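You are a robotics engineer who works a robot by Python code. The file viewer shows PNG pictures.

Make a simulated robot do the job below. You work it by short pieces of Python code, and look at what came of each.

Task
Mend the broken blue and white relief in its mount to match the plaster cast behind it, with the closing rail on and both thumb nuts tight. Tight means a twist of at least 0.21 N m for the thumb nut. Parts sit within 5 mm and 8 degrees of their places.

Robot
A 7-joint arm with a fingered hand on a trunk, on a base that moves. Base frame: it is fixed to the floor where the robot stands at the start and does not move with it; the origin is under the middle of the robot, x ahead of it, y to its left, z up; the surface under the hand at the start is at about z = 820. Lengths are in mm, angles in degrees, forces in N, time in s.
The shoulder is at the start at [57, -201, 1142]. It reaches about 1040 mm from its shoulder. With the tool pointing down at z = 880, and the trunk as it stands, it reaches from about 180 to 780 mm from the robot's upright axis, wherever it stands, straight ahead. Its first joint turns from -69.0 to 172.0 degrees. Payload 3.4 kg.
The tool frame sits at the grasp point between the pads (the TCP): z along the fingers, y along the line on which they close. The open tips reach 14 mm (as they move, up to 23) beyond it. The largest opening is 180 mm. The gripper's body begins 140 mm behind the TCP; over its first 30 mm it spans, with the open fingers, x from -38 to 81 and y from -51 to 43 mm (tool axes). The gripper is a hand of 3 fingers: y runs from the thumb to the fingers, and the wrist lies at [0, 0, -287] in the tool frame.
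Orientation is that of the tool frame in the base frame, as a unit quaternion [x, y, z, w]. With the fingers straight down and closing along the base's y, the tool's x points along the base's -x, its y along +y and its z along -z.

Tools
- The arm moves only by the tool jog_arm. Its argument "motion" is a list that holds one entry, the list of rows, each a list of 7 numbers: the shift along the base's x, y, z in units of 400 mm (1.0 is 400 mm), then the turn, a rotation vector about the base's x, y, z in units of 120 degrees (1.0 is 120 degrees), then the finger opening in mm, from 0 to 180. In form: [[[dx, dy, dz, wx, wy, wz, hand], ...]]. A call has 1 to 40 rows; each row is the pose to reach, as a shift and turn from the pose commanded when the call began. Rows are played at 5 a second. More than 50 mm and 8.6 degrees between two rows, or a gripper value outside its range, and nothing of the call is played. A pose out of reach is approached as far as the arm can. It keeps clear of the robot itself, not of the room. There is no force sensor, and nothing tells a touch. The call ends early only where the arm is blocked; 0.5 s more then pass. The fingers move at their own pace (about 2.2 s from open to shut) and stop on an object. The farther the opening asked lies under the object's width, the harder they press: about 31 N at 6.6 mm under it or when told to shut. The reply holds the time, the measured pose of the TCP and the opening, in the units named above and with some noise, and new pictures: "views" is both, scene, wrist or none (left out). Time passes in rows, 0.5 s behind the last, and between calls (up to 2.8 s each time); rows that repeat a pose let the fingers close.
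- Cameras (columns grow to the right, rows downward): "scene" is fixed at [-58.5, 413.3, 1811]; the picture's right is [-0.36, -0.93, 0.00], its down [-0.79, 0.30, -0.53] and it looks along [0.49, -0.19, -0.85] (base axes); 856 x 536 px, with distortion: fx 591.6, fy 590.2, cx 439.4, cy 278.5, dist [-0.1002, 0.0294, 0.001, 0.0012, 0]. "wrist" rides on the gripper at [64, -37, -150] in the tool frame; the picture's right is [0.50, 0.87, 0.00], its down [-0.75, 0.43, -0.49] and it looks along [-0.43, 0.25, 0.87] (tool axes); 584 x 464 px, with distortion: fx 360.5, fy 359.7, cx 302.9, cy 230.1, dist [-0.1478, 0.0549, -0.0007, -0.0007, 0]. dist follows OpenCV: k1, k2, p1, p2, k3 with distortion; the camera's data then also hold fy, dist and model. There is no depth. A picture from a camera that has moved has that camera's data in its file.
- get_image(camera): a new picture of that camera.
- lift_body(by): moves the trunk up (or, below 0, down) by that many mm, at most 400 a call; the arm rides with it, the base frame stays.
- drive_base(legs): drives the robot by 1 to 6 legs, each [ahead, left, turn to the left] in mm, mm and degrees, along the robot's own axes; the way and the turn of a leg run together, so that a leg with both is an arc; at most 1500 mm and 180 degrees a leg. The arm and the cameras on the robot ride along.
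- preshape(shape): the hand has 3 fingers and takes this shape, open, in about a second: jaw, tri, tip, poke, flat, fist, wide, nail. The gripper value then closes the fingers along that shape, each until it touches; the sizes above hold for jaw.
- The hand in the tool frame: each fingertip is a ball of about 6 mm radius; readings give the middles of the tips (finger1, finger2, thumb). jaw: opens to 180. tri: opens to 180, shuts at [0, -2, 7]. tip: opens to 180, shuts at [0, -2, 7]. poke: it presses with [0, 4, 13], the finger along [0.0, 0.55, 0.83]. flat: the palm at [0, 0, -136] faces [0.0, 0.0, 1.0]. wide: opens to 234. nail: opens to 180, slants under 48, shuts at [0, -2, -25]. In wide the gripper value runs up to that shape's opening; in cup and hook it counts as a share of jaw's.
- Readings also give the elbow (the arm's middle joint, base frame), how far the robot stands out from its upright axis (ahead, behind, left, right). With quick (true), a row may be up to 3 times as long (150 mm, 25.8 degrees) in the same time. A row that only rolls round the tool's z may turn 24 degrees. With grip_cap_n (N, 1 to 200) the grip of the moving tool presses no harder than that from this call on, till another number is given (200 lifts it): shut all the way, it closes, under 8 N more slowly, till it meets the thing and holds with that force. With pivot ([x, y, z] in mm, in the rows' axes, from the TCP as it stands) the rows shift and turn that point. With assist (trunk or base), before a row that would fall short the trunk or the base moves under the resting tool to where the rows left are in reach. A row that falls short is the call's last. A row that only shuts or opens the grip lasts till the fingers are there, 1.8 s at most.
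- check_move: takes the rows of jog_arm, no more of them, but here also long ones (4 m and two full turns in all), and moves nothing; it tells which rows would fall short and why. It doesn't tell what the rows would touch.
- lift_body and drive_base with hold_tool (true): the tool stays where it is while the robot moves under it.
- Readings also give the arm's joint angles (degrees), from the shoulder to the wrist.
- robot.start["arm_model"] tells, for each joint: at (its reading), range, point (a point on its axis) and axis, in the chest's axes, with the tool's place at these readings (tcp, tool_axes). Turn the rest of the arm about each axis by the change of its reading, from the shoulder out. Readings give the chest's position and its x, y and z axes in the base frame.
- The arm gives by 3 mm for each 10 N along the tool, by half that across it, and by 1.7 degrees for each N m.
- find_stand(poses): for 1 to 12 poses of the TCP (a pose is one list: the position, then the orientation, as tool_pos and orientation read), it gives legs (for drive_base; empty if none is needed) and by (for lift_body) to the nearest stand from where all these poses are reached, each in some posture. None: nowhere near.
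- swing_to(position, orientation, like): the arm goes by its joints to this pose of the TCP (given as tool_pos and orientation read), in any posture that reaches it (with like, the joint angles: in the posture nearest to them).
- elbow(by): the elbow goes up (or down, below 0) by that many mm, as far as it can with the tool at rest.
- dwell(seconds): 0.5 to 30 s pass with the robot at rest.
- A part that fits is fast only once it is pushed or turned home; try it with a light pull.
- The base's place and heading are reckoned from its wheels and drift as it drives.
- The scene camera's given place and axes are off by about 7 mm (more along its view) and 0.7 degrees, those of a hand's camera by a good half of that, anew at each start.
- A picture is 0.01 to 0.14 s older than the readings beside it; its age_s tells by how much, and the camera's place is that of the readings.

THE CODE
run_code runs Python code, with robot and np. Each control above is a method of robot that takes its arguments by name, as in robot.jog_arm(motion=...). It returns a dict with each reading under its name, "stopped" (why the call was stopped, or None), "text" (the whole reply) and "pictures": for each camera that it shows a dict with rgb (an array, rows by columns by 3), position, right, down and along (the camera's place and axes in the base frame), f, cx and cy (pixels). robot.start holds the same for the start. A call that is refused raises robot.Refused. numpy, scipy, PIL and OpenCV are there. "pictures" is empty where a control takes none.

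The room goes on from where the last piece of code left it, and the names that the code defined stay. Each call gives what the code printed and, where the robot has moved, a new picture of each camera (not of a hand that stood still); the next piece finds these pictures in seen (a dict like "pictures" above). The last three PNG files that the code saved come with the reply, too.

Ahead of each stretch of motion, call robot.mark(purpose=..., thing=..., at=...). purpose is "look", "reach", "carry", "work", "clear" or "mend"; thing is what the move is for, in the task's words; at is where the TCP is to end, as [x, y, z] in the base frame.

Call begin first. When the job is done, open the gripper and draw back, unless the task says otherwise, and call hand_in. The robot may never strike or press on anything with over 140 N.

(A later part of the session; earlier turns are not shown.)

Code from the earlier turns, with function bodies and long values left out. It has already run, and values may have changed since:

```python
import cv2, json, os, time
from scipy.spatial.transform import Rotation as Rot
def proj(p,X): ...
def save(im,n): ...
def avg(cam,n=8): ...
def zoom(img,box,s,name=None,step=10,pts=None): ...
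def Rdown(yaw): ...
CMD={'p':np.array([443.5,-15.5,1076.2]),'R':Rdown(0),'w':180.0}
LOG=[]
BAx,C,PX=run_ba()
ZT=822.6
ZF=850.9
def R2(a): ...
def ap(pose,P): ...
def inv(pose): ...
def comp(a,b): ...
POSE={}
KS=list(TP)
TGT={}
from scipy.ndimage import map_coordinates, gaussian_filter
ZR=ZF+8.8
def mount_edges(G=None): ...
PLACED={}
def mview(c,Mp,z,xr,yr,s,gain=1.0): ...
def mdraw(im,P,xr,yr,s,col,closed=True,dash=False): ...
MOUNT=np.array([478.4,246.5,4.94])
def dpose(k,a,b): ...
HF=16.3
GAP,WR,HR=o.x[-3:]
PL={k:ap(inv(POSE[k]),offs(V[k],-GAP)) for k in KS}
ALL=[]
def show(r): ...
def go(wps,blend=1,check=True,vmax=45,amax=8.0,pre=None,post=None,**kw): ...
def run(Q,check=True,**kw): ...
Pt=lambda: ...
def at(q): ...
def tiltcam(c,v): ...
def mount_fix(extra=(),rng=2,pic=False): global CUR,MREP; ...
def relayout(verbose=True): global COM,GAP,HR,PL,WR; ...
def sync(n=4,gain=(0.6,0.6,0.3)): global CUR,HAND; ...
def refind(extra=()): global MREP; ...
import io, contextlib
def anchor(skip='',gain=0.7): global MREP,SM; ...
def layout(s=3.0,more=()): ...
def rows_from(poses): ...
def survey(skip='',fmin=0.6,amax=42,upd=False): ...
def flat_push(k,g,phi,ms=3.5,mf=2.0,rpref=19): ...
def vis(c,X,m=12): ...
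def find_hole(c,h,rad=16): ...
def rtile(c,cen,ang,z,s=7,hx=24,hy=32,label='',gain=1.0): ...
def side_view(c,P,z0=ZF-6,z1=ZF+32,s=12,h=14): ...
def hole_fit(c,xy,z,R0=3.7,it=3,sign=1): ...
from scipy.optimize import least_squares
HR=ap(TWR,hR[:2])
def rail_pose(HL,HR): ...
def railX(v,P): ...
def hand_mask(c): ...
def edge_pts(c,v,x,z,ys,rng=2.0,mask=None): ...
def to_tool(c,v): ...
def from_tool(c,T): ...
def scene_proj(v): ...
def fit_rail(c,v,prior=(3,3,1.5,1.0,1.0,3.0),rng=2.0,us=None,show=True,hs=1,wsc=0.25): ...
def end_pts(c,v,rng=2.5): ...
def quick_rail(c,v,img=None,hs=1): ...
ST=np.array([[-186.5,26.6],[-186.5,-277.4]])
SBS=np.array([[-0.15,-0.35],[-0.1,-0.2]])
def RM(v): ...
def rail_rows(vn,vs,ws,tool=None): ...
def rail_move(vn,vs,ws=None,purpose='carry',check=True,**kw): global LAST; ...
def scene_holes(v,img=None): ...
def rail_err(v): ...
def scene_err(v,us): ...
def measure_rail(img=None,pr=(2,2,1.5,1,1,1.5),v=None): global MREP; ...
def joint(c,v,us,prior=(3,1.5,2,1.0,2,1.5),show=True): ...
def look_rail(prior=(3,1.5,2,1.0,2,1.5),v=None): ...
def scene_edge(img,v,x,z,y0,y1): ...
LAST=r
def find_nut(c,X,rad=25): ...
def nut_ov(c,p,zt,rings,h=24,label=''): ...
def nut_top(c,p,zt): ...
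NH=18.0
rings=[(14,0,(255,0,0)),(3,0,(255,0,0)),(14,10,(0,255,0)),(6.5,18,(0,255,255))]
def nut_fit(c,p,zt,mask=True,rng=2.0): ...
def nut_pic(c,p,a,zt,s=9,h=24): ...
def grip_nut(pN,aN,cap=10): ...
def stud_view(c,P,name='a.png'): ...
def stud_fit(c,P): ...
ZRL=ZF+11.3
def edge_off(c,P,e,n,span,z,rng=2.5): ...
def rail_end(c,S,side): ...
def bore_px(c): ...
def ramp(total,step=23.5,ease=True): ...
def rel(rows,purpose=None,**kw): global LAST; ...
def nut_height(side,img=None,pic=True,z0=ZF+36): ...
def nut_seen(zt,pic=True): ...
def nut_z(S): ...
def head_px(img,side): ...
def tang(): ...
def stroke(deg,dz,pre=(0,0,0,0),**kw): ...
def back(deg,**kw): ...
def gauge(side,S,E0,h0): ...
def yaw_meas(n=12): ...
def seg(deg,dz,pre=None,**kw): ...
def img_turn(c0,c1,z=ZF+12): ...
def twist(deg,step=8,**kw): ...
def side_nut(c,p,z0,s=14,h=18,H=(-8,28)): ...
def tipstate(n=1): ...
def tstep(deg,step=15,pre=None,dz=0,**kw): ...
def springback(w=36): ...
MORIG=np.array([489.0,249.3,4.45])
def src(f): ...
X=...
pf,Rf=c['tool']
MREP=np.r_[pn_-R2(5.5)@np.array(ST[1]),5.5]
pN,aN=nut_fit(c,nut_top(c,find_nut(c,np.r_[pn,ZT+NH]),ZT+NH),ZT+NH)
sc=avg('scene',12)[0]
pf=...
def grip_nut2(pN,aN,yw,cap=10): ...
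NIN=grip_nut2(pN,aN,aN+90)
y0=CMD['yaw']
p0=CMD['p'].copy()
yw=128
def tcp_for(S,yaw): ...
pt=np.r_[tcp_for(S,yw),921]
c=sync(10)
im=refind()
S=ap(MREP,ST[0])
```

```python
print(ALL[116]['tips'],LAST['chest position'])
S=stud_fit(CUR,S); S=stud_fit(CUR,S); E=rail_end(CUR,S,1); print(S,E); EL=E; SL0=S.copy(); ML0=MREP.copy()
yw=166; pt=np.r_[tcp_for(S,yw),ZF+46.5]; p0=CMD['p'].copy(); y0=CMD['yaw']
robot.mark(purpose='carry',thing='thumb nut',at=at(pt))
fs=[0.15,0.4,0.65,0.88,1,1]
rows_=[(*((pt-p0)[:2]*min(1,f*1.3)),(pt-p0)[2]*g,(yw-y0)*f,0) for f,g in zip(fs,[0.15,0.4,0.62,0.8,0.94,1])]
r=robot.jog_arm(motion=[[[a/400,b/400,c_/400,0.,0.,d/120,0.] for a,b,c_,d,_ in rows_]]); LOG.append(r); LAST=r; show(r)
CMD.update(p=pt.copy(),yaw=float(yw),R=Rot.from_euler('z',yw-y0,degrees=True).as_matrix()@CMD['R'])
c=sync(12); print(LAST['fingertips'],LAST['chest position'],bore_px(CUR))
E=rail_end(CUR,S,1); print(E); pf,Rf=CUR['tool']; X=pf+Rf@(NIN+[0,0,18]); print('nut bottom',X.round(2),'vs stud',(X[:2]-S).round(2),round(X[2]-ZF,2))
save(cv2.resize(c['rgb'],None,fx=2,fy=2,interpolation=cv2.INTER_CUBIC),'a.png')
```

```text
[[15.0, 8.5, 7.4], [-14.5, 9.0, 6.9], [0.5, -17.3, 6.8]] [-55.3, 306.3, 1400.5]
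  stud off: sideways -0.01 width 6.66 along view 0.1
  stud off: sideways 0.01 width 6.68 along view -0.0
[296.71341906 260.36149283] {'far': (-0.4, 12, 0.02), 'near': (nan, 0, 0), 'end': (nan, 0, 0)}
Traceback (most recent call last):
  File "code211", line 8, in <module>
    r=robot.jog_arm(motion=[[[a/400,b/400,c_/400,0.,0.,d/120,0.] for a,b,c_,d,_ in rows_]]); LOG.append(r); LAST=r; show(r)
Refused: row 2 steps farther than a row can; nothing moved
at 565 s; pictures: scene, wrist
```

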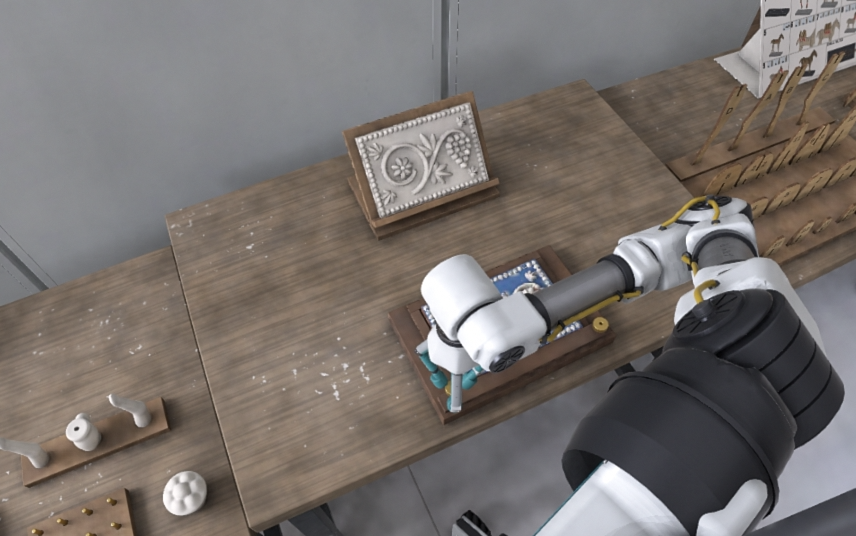

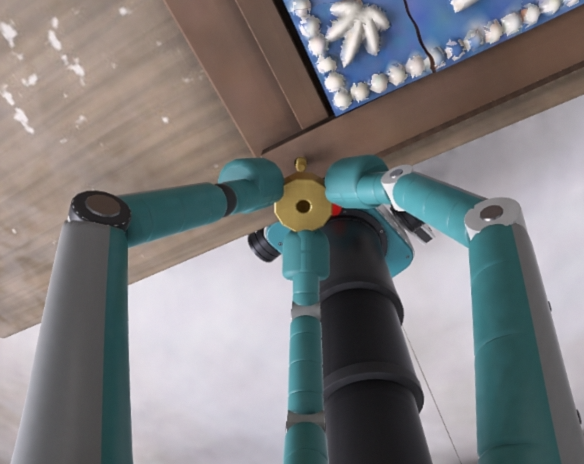

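```python
def refs(c,S):
    ex,ey=R2(MREP[2]).T; P=lambda x,y:S+ex*(x-ST[0][0])+ey*(y-ST[0][1])
    return dict(far=edge_off(c,P(-172.1,0),ey,ex,np.arange(-45,40,3),ZRL),near=edge_off(c,P(-201.3,0),ey,ex,np.arange(-75,42,3),ZRL),
      wall=edge_off(c,P(-150,17.3),ex,ey,np.arange(-15,25,3),ZR),base=edge_off(c,P(-170,54.6),ex,ey,np.arange(-36,45,3),ZF),end=edge_off(c,P(-186.5,46.1),ex,ey,np.arange(-12,13,3),ZRL))
RF0=refs(CUR,S); print(RF0)
fs=[0.12,0.33,0.54,0.75,0.93,1]; gs=[0.15,0.4,0.62,0.8,0.94,1]
def mv(rows_,**kw):
    global LAST
    r=robot.jog_arm(motion=[[[float(a/400),float(b/400),float(c_/400),0.,0.,float(d/120),float(w)] for a,b,c_,d,w in rows_]],**kw); LOG.append(r); LAST=r; show(r); a,b,c_,d,w=rows_[-1]
    CMD.update(p=CMD['p']+[a,b,c_],yaw=float(CMD['yaw']+d),R=Rot.from_euler('z',d,degrees=True).as_matrix()@CMD['R'],w=w); return r
robot.mark(purpose='carry',thing='thumb nut',at=at(pt))
mv([(*((pt-p0)[:2]*min(1,f*1.3)),(pt-p0)[2]*g,(yw-y0)*f,0) for f,g in zip(fs,gs)])
c=sync(12); print(LAST['fingertips'],LAST['chest position'],bore_px(CUR))
print(refs(CUR,S)); pf,Rf=CUR['tool']; X=pf+Rf@(NIN+[0,0,18]); print('nut bottom',X.round(2),'vs stud',(X[:2]-S).round(2),round(X[2]-ZF,2))
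save(cv2.resize(c['rgb'],None,fx=2,fy=2,interpolation=cv2.INTER_CUBIC),'a.png')
```

```text
{'far': (0.05, 29, 0.47), 'near': (-0.45, 19, 0.05), 'wall': (0.4, 14, 0.05), 'base': (-1.0, 14, 0.55), 'end': (nan, 0, 0)}
t 567.1 pos [294.8, 258.0, 899.0] w 24.7 q [32, 56, -74, 140, 45, -92, -156] 
  sync [295.  258.4 897.9] 165.83 err [-1.  -0.   1.7] -0.3 tilt [-0.16  0.15]
[[14.8, 7.2, 7.2], [-13.9, 7.6, 7.1], [0.0, -19.2, 5.8]] [-55.2, 306.4, 1400.5] [302.48 205.92]
{'far': (-1.2, 7, 0.04), 'near': (-1.55, 3, 0.04), 'wall': (-0.15, 14, 0.05), 'base': (-2.05, 18, 0.05), 'end': (-1.65, 1, 0.0)}
nut bottom [296.09 260.38 878.81] vs stud [-0.62  0.02] 27.91
at 567 s; pictures: scene, wrist, a.png
```

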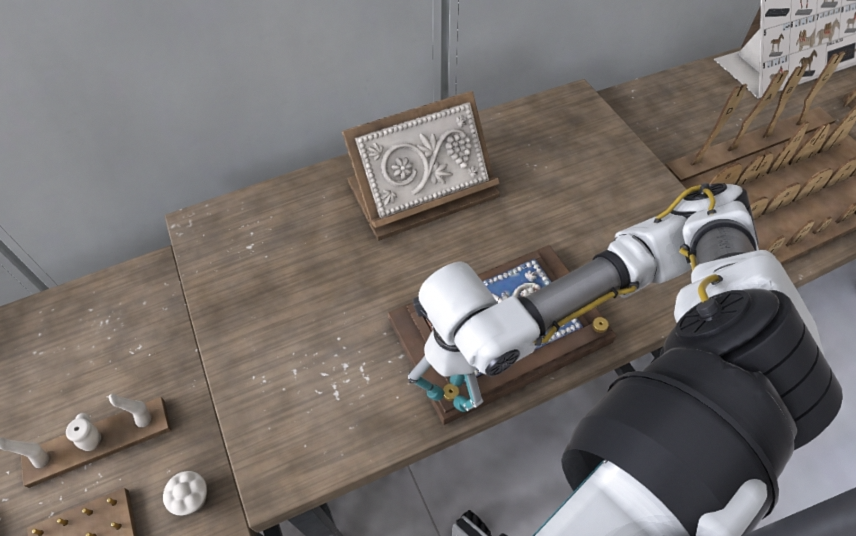

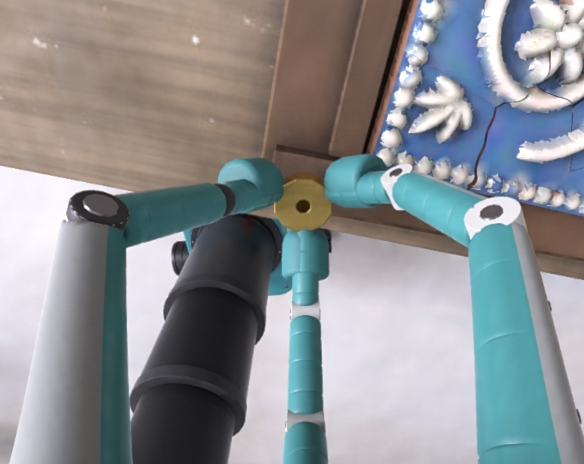

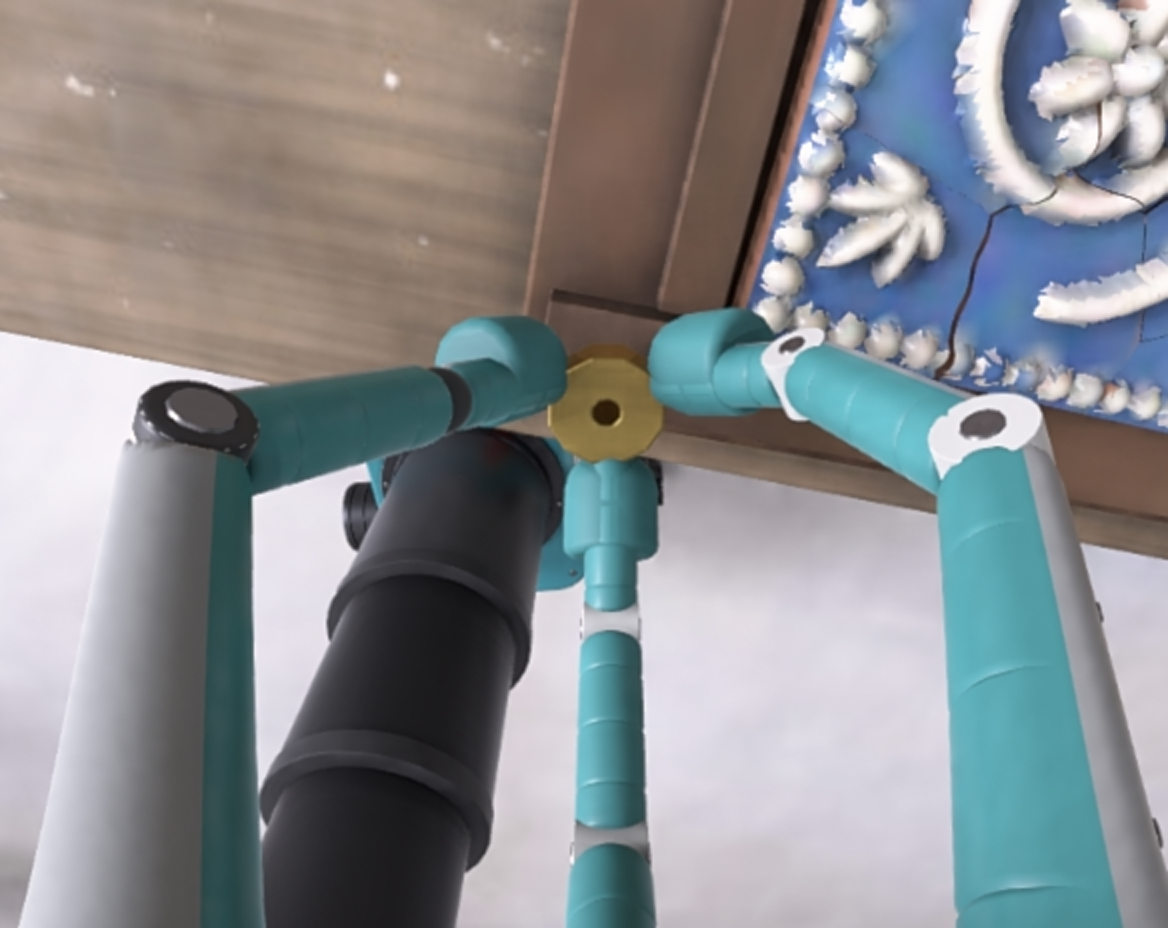

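```python
C1=dict(CUR); C0=ALL[-2]
im=mount_fix(pic=True); S1=ap(MREP,ST[0])+(SL0-ap(ML0,ST[0])); print(S1, S1-SL0, refs(CUR,S1))
pf,Rf=CUR['tool']; X=pf+Rf@(NIN+[0,0,18]); print(CUR['position']-C1['position'],CUR['tool'][0]-C1['tool'][0],'nut bottom',X.round(2),'vs stud',(X[:2]-S1).round(2),round(X[2]-ZF,2))
save(im,'a.png'); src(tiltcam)
with contextlib.redirect_stdout(io.StringIO()): out=survey('',fmin=0.5)
print({j:(dpose(j,p,PLACED[j]).round(1).tolist(),dpose(j,p,TGT[j]).round(1).tolist()) for j,p in out.items()})
```

```text
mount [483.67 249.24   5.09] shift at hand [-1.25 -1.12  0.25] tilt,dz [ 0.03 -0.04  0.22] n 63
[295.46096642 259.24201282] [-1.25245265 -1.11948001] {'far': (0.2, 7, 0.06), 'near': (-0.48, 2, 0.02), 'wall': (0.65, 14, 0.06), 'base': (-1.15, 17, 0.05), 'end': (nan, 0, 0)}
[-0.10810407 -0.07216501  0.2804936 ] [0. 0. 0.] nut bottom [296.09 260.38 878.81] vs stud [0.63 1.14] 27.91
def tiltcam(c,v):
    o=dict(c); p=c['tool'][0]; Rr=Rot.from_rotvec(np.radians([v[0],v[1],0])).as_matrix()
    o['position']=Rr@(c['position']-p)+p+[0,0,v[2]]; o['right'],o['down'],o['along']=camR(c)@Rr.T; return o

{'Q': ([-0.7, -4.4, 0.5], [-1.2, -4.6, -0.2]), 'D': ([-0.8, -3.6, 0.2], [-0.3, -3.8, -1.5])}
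at 567 s; pictures: a.png
```

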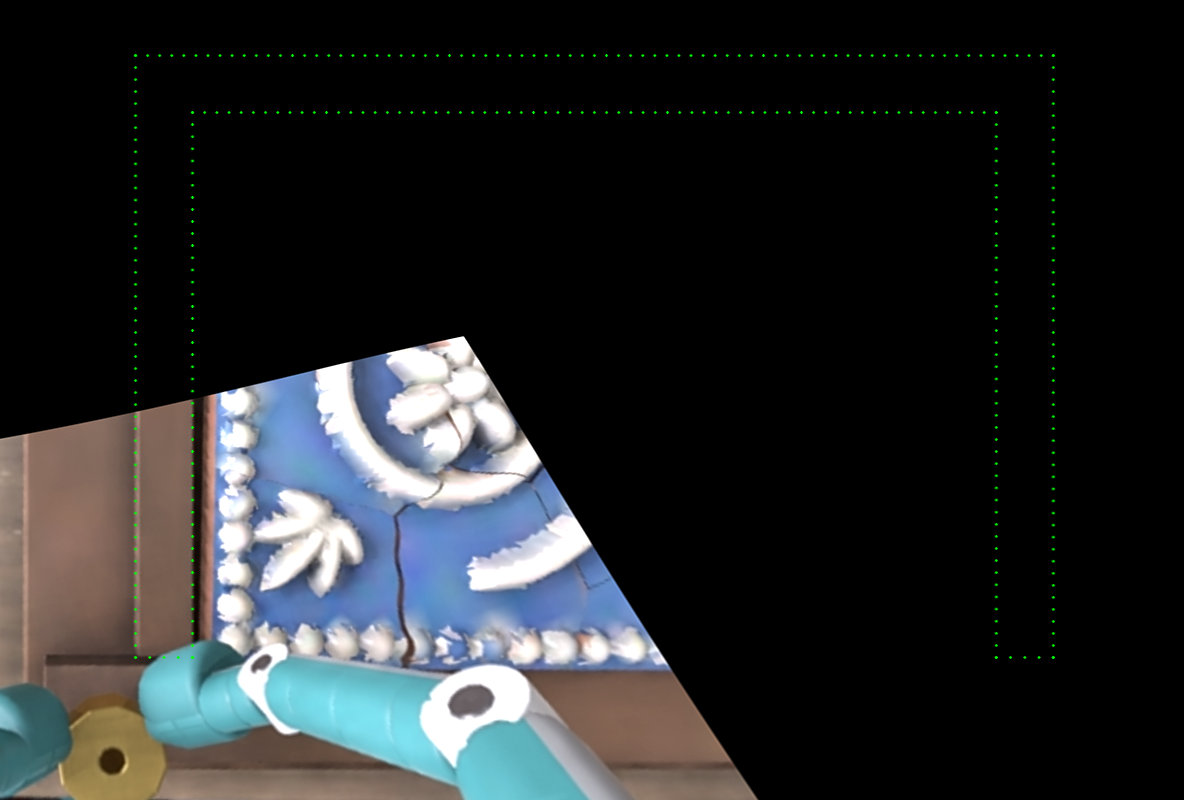

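```python
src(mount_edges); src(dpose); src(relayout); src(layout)
print(mount_edges()[:8])
AL=np.vstack([ap(TGT[j],PL[j]) for j in TGT]); print('target extents',AL.min(0),AL.max(0))
for j in PLACED:
    P=ap(PLACED[j],PL[j]); Q=ap(TGT[j],PL[j]); print(j,'tgt box',Q.min(0).round(1),Q.max(0).round(1),'placed-tgt',dpose(j,PLACED[j],TGT[j]).round(1))
```

```text
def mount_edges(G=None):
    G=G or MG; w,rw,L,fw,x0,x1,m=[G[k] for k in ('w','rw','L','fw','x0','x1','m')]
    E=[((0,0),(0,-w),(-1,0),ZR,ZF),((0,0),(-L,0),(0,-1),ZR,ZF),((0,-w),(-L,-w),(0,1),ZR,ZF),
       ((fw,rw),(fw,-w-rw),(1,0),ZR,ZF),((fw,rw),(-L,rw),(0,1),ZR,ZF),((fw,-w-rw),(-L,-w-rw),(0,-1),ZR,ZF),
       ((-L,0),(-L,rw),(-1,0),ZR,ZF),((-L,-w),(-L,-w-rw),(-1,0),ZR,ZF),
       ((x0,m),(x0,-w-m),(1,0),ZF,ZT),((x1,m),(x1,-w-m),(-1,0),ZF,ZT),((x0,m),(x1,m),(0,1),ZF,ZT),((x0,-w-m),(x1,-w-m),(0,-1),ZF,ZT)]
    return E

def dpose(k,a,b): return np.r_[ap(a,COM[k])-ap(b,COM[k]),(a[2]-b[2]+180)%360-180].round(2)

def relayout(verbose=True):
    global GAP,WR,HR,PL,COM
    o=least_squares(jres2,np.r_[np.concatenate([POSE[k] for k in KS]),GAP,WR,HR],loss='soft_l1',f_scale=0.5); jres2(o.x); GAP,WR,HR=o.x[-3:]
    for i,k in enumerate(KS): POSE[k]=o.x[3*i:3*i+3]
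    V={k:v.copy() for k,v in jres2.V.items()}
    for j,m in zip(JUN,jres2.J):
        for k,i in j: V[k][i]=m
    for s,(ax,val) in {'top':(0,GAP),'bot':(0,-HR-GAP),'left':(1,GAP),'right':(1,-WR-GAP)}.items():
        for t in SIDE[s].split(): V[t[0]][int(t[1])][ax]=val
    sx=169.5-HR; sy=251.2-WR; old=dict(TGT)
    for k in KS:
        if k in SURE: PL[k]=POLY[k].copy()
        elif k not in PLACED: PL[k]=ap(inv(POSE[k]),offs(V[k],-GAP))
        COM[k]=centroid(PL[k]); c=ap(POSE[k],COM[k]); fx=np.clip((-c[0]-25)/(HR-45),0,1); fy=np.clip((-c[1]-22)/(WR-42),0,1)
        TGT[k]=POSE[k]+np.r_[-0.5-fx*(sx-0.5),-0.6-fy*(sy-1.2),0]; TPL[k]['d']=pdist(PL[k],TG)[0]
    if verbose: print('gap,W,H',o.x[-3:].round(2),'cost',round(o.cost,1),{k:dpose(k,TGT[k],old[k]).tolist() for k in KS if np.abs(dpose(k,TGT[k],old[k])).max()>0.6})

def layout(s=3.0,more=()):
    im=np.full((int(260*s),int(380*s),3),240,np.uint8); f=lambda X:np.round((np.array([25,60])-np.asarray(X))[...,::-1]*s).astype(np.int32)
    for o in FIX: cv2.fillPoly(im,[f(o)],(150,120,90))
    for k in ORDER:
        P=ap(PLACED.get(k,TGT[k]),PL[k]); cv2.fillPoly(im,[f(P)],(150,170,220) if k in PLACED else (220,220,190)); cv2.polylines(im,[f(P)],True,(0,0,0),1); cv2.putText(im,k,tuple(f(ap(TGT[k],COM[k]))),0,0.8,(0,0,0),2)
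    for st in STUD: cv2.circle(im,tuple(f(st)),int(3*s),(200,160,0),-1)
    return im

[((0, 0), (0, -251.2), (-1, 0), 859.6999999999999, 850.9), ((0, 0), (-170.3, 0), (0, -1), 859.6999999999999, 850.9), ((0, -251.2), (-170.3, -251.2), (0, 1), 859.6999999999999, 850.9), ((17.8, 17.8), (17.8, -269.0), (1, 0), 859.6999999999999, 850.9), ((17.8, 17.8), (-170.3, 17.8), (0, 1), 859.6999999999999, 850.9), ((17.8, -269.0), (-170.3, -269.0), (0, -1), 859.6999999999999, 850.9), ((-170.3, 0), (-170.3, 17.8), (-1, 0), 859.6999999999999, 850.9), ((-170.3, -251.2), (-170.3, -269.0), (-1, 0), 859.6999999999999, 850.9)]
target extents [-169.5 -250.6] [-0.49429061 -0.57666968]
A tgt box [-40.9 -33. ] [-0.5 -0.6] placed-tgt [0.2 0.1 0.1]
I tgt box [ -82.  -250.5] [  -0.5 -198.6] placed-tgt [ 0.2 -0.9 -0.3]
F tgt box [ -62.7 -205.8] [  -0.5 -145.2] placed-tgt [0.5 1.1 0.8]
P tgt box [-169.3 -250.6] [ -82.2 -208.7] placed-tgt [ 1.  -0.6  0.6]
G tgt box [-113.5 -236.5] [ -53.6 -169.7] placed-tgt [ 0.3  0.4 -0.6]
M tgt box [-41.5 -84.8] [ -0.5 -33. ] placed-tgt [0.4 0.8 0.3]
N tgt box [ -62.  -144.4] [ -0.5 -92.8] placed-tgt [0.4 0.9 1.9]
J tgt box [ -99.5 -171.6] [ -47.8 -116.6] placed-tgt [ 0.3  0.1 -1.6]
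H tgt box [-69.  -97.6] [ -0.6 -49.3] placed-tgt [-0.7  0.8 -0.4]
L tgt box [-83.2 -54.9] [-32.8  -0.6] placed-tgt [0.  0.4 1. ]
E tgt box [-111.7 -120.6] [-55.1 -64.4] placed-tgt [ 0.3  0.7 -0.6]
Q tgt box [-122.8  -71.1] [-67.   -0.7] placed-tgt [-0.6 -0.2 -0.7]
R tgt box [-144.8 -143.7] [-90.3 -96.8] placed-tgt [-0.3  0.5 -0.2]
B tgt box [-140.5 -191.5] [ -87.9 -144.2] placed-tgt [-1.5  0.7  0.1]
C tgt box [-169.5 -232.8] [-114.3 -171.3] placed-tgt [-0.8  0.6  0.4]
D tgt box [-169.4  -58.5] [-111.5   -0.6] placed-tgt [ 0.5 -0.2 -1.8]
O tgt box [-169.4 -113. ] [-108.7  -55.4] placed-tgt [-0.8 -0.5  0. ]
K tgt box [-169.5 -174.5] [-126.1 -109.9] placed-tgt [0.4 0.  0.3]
at 567 s; pictures: none, as the robot has not moved
```

```python
print(GAP,WR,HR); sx=169.5-HR; sy=251.2-WR; print(sx,sy)
CEN={k:POSE[k]+np.r_[-sx/2,-sy/2,0] for k in KS}
for j in PLACED: print(j,'placed-centred',dpose(j,PLACED[j],CEN[j]).round(1), ('now '+str(dpose(j,out[j],CEN[j]).round(1))) if j in out else '')
```

```text
0.4563840594118655 248.76861127839803 [573.88095943   8.4708337 ]
[-404.38095943  161.0291663 ] 2.4313887216019623
Traceback (most recent call last):
  File "code215", line 3, in <module>
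    CEN={k:POSE[k]+np.r_[-sx/2,-sy/2,0] for k in KS}
           ~~~~~~~^~~~~~~~~~~~~~~~~~~~~
ValueError: operands could not be broadcast together with shapes (3,) (4,)
at 567 s; pictures: none, as the robot has not moved
```

```python
AL=np.vstack([ap(POSE[j],PL[j]) for j in KS]); print(AL.min(0),AL.max(0))
HRL=-(np.mean([ap(POSE[j],PL[j])[:,0].min() for j in 'PCDOK'])); print(HRL)
sx=169.5-HRL; sy=251.2-WR; print(sx,sy)
CEN={k:POSE[k]+np.r_[-sx/2,-sy/2,0] for k in KS}
for j in PLACED: print(j,'placed-centred',dpose(j,PLACED[j],CEN[j]).round(1), ('now '+str(dpose(j,out[j],CEN[j]).round(1))) if j in out else '')
xr=(-200,-60); yr=(-130,40); s=7
ims=[]
for cc,mm in ((C0,ML0),(CUR,MREP)):
    im=mview(cc,mm,ZF+HF,xr,yr,s,1.1)
    for j in 'DQO': mdraw(im,ap(CEN[j],PL[j]),xr,yr,s,(255,0,0))
    ims.append(im)
save(ims[0],'a.png'); save(ims[1],'b.png'); print(HF,ZR-ZF)
```

```text
[-167.773803   -248.76861128] [0.12379735 0.02333032]
167.77380299820237
1.7261970017976296 2.4313887216019623
A placed-centred [0.6 0.7 0.1] 
I placed-centred [ 0.5 -1.5 -0.3] 
F placed-centred [0.8 0.8 0.8] 
P placed-centred [ 0.4 -1.2  0.6] 
G placed-centred [ 0.1 -0.  -0.6] 
M placed-centred [0.8 1.2 0.3] 
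N placed-centred [0.7 0.9 1.9] 
J placed-centred [ 0.2 -0.  -1.6] 
H placed-centred [-0.4  1.2 -0.4] 
L placed-centred [0.1 1.  1. ] 
E placed-centred [ 0.1  0.9 -0.6] 
Q placed-centred [-0.9  0.3 -0.7] now [-1.6 -4.1 -0.2]
R placed-centred [-0.8  0.6 -0.2] 
B placed-centred [-2.   0.5  0.1] 
C placed-centred [-1.6  0.2  0.4] 
D placed-centred [-0.3  0.4 -1.8] now [-1.1 -3.2 -1.5]
O placed-centred [-1.6 -0.2  0. ] 
K placed-centred [-0.4 -0.1  0.3] 
16.3 8.799999999999955
at 567 s; pictures: a.png, b.png
```

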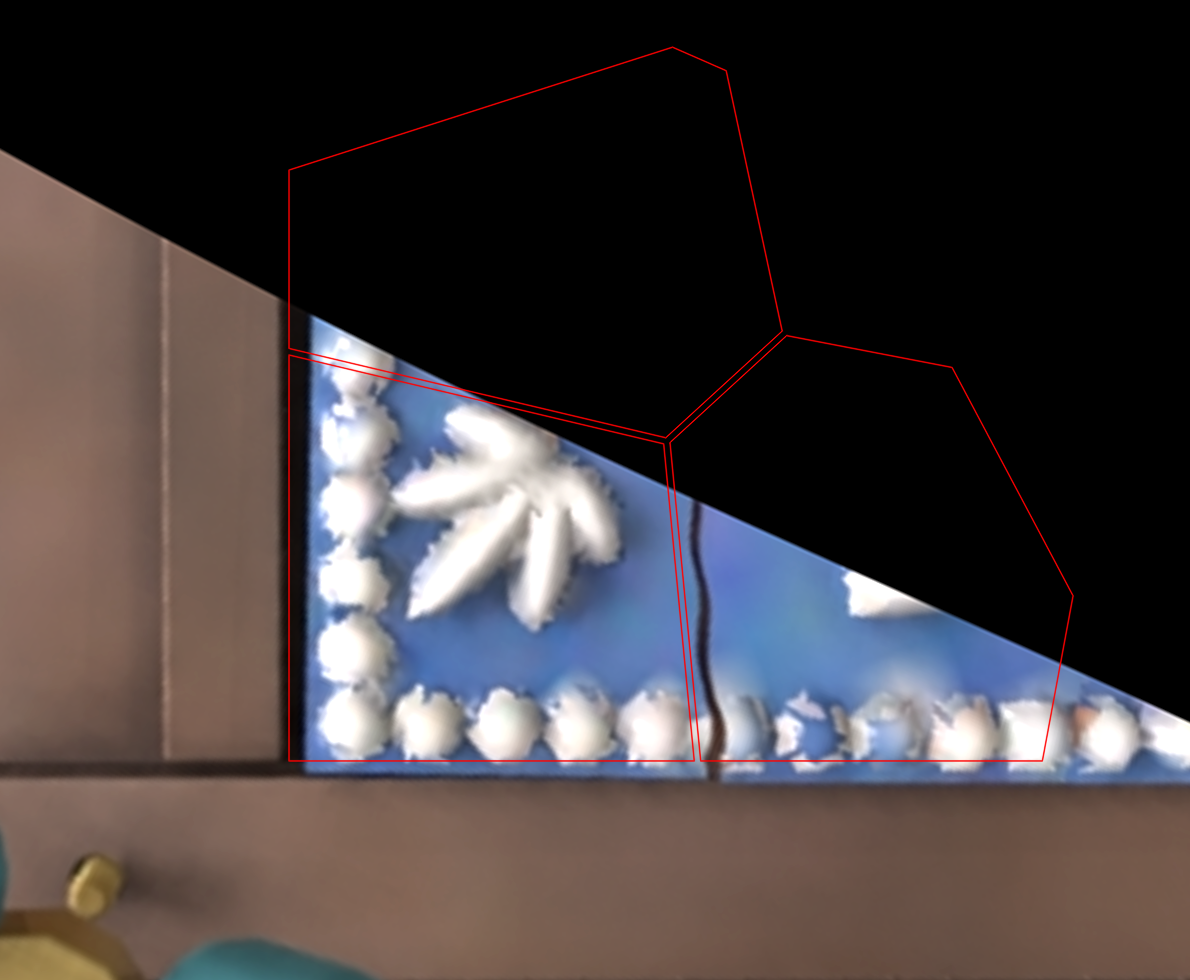

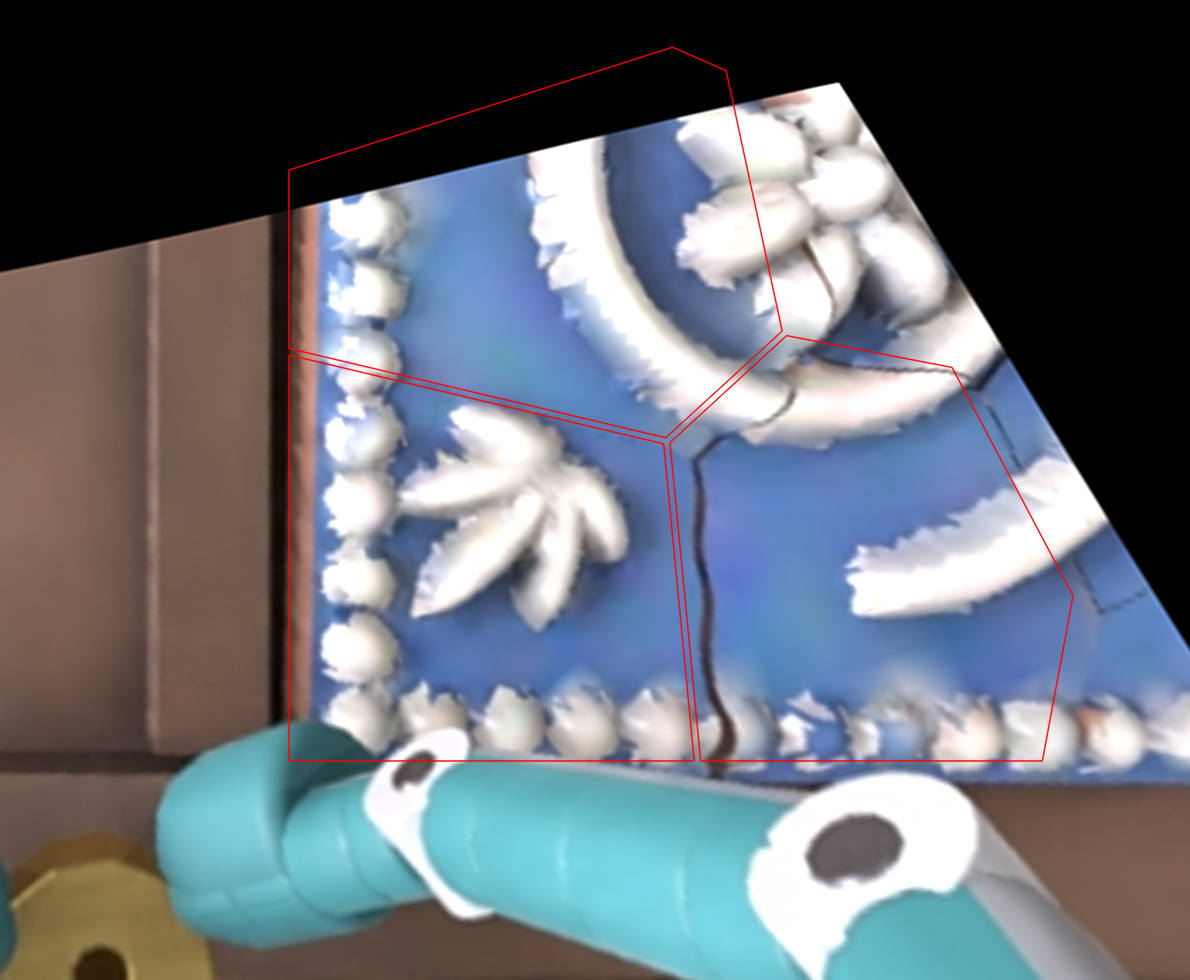

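```python
S=S1+[0.05,0.1]; d=S-X[:2]; dz=ZF+40-CMD['p'][2]
robot.mark(purpose='carry',thing='thumb nut',at=at(CMD['p']+np.r_[d,dz]))
mv([(*d,dz*f,0,0) for f in (0.15,0.4,0.6,0.8,1.0)])
c=sync(12); print(LAST['fingertips'],bore_px(CUR)); RF=refs(CUR,S); print(RF)
pf,Rf=CUR['tool']; X=pf+Rf@(NIN+[0,0,18]); print('nut bottom',X.round(2),'vs stud',(X[:2]-S).round(2),round(X[2]-ZF,2))
p,a=nut_seen(X[2]+18)
```

```text
t 568.3 pos [295.2, 258.7, 895.1] w 24.9 q [32, 56, -74, 140, 44, -91, -156] 
  sync [294.9 258.  894.9] 165.74 err [0.8 1.1 4. ] -0.1 tilt [-0.09  0.11]
[[14.0, 6.9, 6.7], [-13.9, 7.6, 7.1], [0.0, -19.2, 5.8]] [302.06 206.87]
{'far': (-0.15, 7, 0.06), 'near': (-1.0, 7, 0.07), 'wall': (0.67, 14, 0.06), 'base': (-0.95, 17, 0.04), 'end': (nan, 0, 0)}
nut bottom [296.01 259.97 875.78] vs stud [0.5  0.63] 24.88
  nut - tcp [1.12 2.79] along view -1.84 sideways -2.38 flat 13.9 vs fingers -1.9 r 13.4 n 48 bore [-0.09 -0.25]
at 568 s; pictures: scene, wrist, a.png
```

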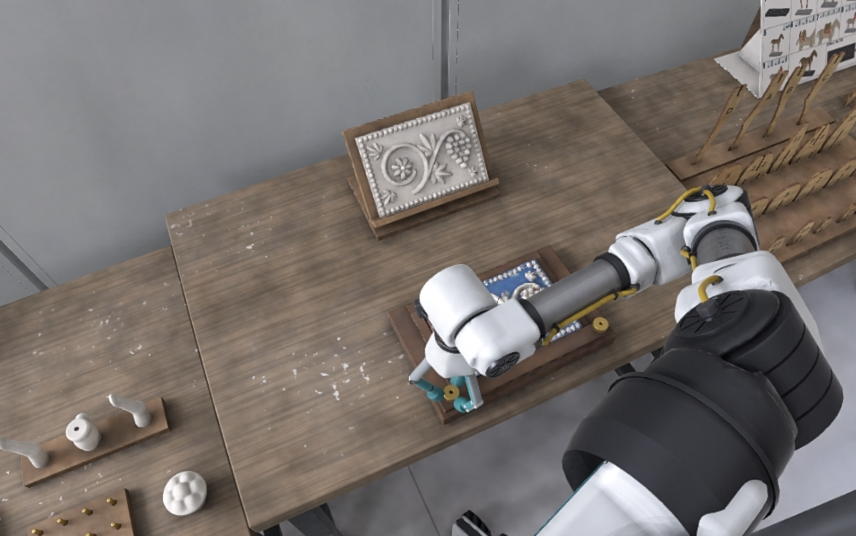

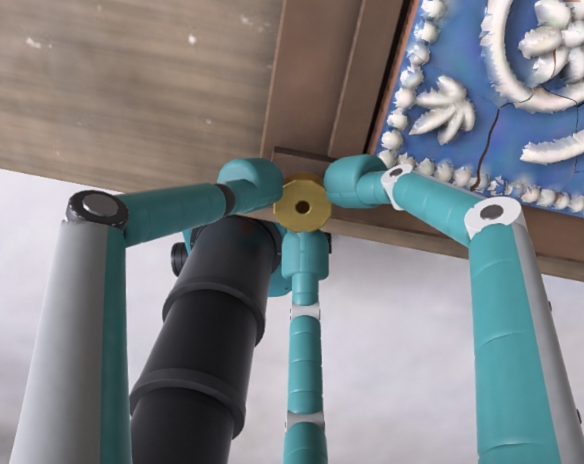

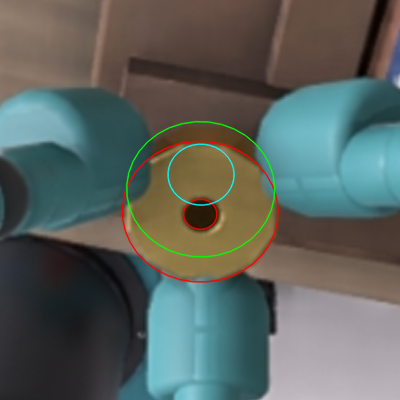

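```python
q=img_turn(C1,CUR)
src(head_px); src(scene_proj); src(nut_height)
sc1=avg('scene',20)[0]
a=zoom(sc['rgb'],(432,374,472,414),16,step=5); b=zoom(sc1['rgb'],(432,374,472,414),16,step=5)
save(np.hstack([a,b]),'a.png')
```

```text
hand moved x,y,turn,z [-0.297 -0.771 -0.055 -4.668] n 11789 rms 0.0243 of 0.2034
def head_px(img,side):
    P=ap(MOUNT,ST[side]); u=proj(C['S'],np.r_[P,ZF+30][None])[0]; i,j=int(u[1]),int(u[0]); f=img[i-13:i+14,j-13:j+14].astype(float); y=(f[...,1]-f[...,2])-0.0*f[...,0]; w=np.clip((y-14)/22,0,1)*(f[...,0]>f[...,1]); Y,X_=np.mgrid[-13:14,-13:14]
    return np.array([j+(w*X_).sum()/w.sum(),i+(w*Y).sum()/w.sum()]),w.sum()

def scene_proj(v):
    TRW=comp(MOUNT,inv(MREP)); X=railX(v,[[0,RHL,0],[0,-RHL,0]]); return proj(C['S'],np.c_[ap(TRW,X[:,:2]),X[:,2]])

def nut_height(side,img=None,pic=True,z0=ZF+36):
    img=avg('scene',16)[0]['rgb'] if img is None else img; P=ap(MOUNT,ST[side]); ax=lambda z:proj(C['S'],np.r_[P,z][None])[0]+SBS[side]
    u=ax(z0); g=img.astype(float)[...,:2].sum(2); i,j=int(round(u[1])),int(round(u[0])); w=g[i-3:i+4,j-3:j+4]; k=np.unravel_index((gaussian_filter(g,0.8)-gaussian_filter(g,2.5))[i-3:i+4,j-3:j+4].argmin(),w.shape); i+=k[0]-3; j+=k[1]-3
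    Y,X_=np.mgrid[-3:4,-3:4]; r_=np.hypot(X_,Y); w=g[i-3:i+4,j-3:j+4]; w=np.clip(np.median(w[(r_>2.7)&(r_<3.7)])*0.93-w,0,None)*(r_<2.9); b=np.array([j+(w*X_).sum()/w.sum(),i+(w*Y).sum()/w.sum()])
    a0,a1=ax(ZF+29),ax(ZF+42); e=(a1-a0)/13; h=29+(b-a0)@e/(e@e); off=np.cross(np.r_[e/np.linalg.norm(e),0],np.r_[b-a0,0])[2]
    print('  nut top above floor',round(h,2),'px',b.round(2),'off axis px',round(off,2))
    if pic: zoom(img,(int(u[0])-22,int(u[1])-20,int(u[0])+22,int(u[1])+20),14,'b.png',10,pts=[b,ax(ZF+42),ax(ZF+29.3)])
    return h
at 568 s; pictures: a.png
```

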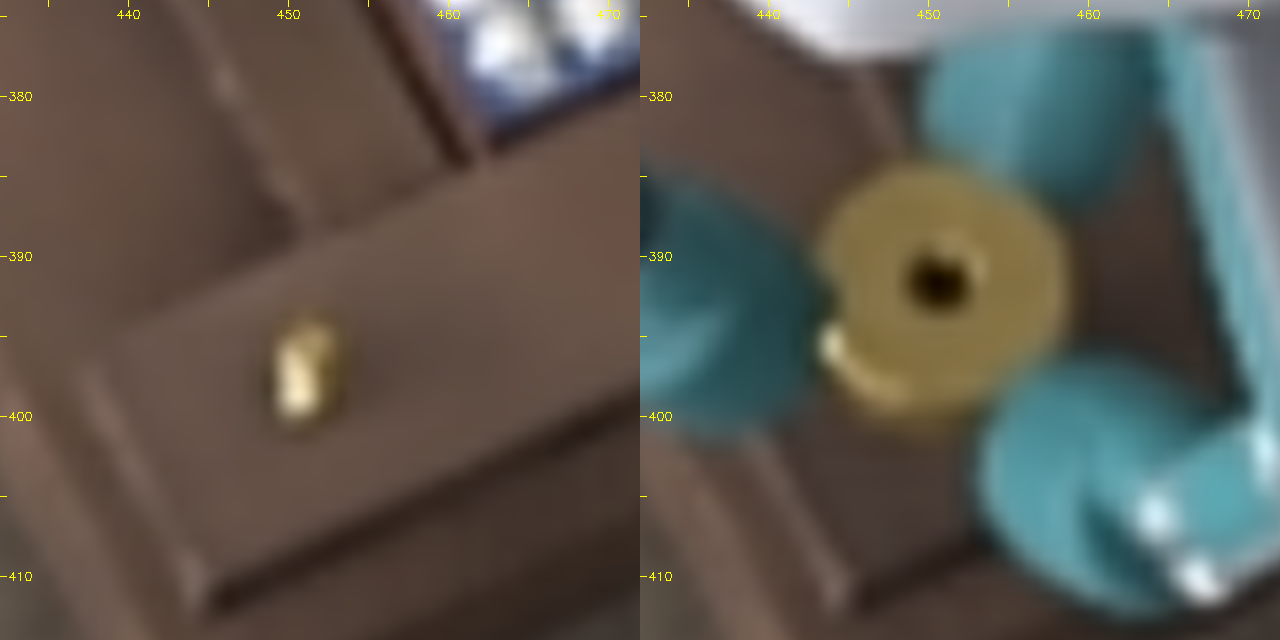

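```python
C2=dict(CUR); CMD['p'][2]=892.1; d=np.array([-0.35,-1.15])
robot.mark(purpose='carry',thing='thumb nut',at=at(CMD['p']+np.r_[d,-1]))
mv([(*(d*0.3),2.5,0,0),(*d,3.6,0,0),(*d,3.0,0,0),(*d,1.5,0,0),(*d,0,0,0),(*d,-1,0,0)])
c=sync(12); print(LAST['fingertips'],bore_px(CUR)); RF=refs(CUR,S); print(RF); q=img_turn(C2,CUR)
pf,Rf=CUR['tool']; X=pf+Rf@(NIN+[0,0,18]); print('nut bottom',X.round(2),'vs stud',(X[:2]-S).round(2),round(X[2]-ZF,2))
p,a=nut_seen(X[2]+18.8)
sc2=avg('scene',20)[0]; save(np.hstack([zoom(sc1['rgb'],(432,374,472,414),16,step=5),zoom(sc2['rgb'],(432,374,472,414),16,step=5)]),'b.png')
```

```text
t 569.9 pos [293.8, 258.6, 894.1] w 25.0 q [32, 56, -74, 140, 44, -91, -156] 
  sync [294.5 257.3 894.1] 165.72 err [-0.1  0.8  3. ] -0.0 tilt [-0.    0.11]
[[14.0, 6.9, 6.7], [-13.8, 6.7, 6.9], [0.0, -19.2, 5.8]] [300.62 207.3 ]
{'far': (-0.35, 7, 0.03), 'near': (-1.25, 7, 0.07), 'wall': (0.55, 14, 0.1), 'base': (-1.2, 17, 0.06), 'end': (nan, 0, 0)}
  hand moved x,y,turn,z [-0.058 -0.539  0.022 -0.461] n 11549 rms 0.0214 of 0.2009
nut bottom [295.63 259.28 875.04] vs stud [ 0.12 -0.06] 24.14
  nut - tcp [1.09 3.4 ] along view -1.97 sideways -2.98 flat 13.1 vs fingers -2.6 r 13.32 n 49 bore [-0.08 -0.19]
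at 570 s; pictures: scene, wrist, a.png, b.png
```

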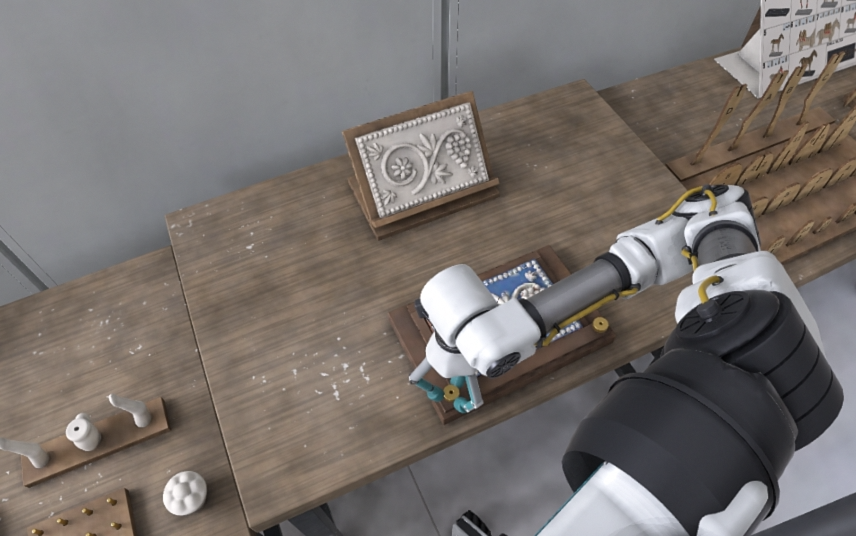

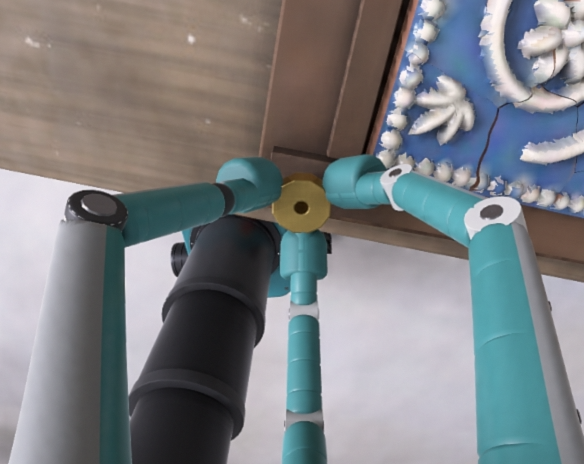

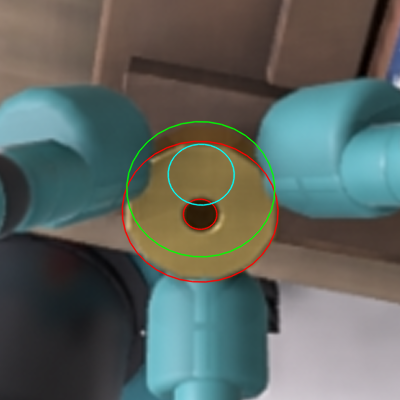

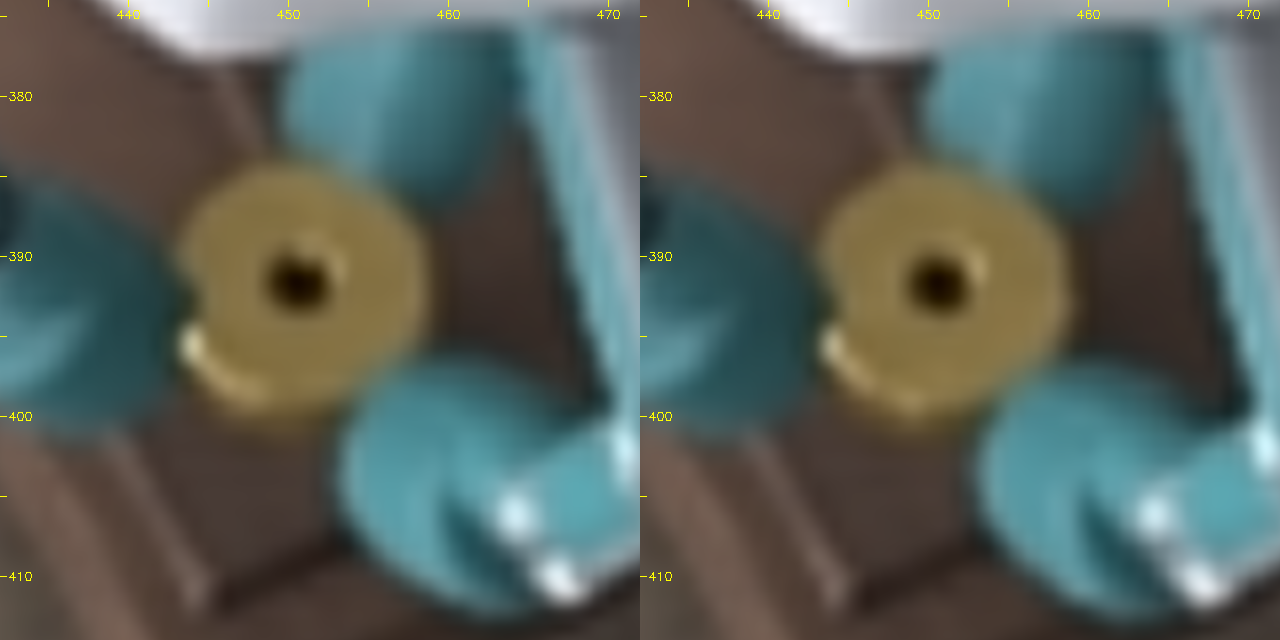

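```python
TRW=comp(MOUNT,inv(MORIG))
def sp(X): X=np.atleast_2d(X); return proj(C['S'],np.c_[ap(TRW,X[:,:2]),X[:,2]])
# bare stud in the scene picture: silhouette by yellowness
f=sc['rgb'].astype(float); i0,j0=397,451; w=f[i0-6:i0+7,j0-5:j0+6]; yel=(w[...,1]-w[...,2])/(w[...,1]+w[...,2]+10); print((yel*100).round().astype(int))
bg=np.median(np.r_[yel[:,0],yel[:,-1],yel[0],yel[-1]]); Y,X_=np.mgrid[-6:7,-5:6]; ww=np.clip((yel-bg)/0.12,0,1); ustud=np.array([j0+(ww*X_).sum()/ww.sum(),i0+(ww*Y).sum()/ww.sum()]); print('stud centroid',ustud,ww.sum())
u18=sp(np.r_[S,ZF+17.6])[0]; print('model',u18,sp(np.r_[S,ZF+24]),sp(np.r_[S,ZF+43])); SB=ustud-u18
def bore_scene(img,u):
    g=img.astype(float)[...,:2].sum(2); i,j=int(round(u[1])),int(round(u[0])); k=np.unravel_index((gaussian_filter(g,0.8)-gaussian_filter(g,2.5))[i-3:i+4,j-3:j+4].argmin(),(7,7)); i+=k[0]-3; j+=k[1]-3
    Y,X_=np.mgrid[-3:4,-3:4]; r_=np.hypot(X_,Y); w=g[i-3:i+4,j-3:j+4]; w=np.clip(np.median(w[(r_>2.7)&(r_<3.7)])*0.93-w,0,None)*(r_<2.9); return np.array([j+(w*X_).sum()/w.sum(),i+(w*Y).sum()/w.sum()])
def nut3d(img,c,S,z0):
    b=bore_scene(img,sp(np.r_[S,z0])[0]+SB); p,a=nut_fit(c,hole_fit(c,nut_top(c,c['tool'][0][:2],z0),z0,3.2),z0); uw=proj(c,np.r_[p,z0][None])[0]; R_=refs(c,S)
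    dx=np.nanmean([R_[k][0]-RF0[k][0] for k in ('far','near')]); dy=np.nanmean([R_[k][0]-RF0[k][0] for k in ('wall','base')]); sh=R2(MREP[2])@np.nan_to_num([dx,dy])
    o=least_squares(lambda v:np.r_[(sp(np.r_[S+v[:2],ZF+v[2]])[0]+SB-b)/0.15,(proj(c,np.r_[S+sh+v[:2],ZF+v[2]][None])[0]-uw)/0.4],[0,0,z0-ZF])
    print('  nut top vs stud',o.x.round(2),'res',o.fun.round(1),'scene px',b.round(2),'refs',sh.round(2)); return o.x
nut3d(sc1['rgb'],C2,S,ZF+43); nut3d(sc2['rgb'],CUR,S,ZF+43)
print(SBS, [ (i,cc['tool'][0].round(1).tolist()) for i,cc in enumerate(ALL) if 116<=i<=124])
```

```text
[[ 7  7  6  6  6  6  6  7  7  7  7]
 [ 6  6  5  6  6  7  7  7  7  7  7]
 [ 6  6  6  7  9 10 10  9  8  6  6]
 [ 6  6  7  9 14 14 17 14  9  7  7]
 [ 6  6  8 12 15 17 16 18 11  7  7]
 [ 6  6  8 13 11 17 20 21 14  8  6]
 [ 6  6  9 14  9 13 24 24 14  8  6]
 [ 6  7  9 14  9 11 20 22 12  8  7]
 [ 7  6  8 11  8 10 17 20 10  7  6]
 [ 6  6  7 10 10 13 18 14  8  7  7]
 [ 6  6  7  8 10 13 11  8  7  7  6]
 [ 6  7  6  6  7  8  8  7  7  6  7]
 [ 6  6  6  7  7  7  7  6  6  7  6]]
stud centroid [451.62945782 396.9642141 ] 31.52007222412047
model [451.45313129 397.22250419] [[451.53920677 395.80408678]] [[451.80036164 391.49929923]]
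  nut top vs stud [ 0.45  1.59 41.73] res [ 2.8 -1.  -2.1 -0.8] scene px [450.55 391.77] refs [-0.39  0.13]
  nut top vs stud [ 0.27  1.68 41.9 ] res [ 2.5 -0.9 -1.8 -0.7] scene px [450.59 391.83] refs [-0.6  -0.08]
[[-0.15 -0.35]
 [-0.1  -0.2 ]] [(116, [703.9, -182.2, 841.4]), (117, [429.8, -56.9, 920.2]), (118, [324.6, -43.0, 921.2]), (119, [325.2, -42.2, 895.8]), (120, [324.5, -41.3, 891.4]), (121, [324.1, -40.7, 890.6]), (122, [324.8, -41.6, 890.7]), (123, [324.2, -42.4, 883.5]), (124, [323.5, -41.9, 882.4])]
at 570 s; pictures: none, as the robot has not moved
```

```python
C3=dict(CUR); CMD['p'][2]=891.1
robot.mark(purpose='mend',thing='thumb nut',at=at(CMD['p']+[0,0,7]))
mv([(0,0,4,0,0),(0,0,7,0,0)])
c=sync(12); print(LAST['fingertips'],bore_px(CUR)); q=img_turn(C3,CUR)
sc3=avg('scene',20)[0]; v3=nut3d(sc3['rgb'],CUR,S,ZF+44)
```

```text
t 570.8 pos [294.8, 257.4, 896.5] w 24.9 q [32, 56, -74, 140, 45, -91, -156] 
  sync [294.7 257.7 897.7] 165.7 err [ 0.3  0.7 -1.5] -0.0 tilt [-0.18  0.1 ]
[[14.0, 6.9, 6.7], [-13.8, 6.7, 6.9], [0.0, -19.2, 5.8]] [301.16 206.06]
  hand moved x,y,turn,z [-0.716 -0.188 -0.053  2.714] n 11498 rms 0.027 of 0.2006
  nut top vs stud [-0.35  1.74 43.49] res [ 0.8 -0.3 -0.6 -0.2] scene px [450.97 391.71] refs [-0.16 -0.14]
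at 571 s; pictures: scene, wrist
```

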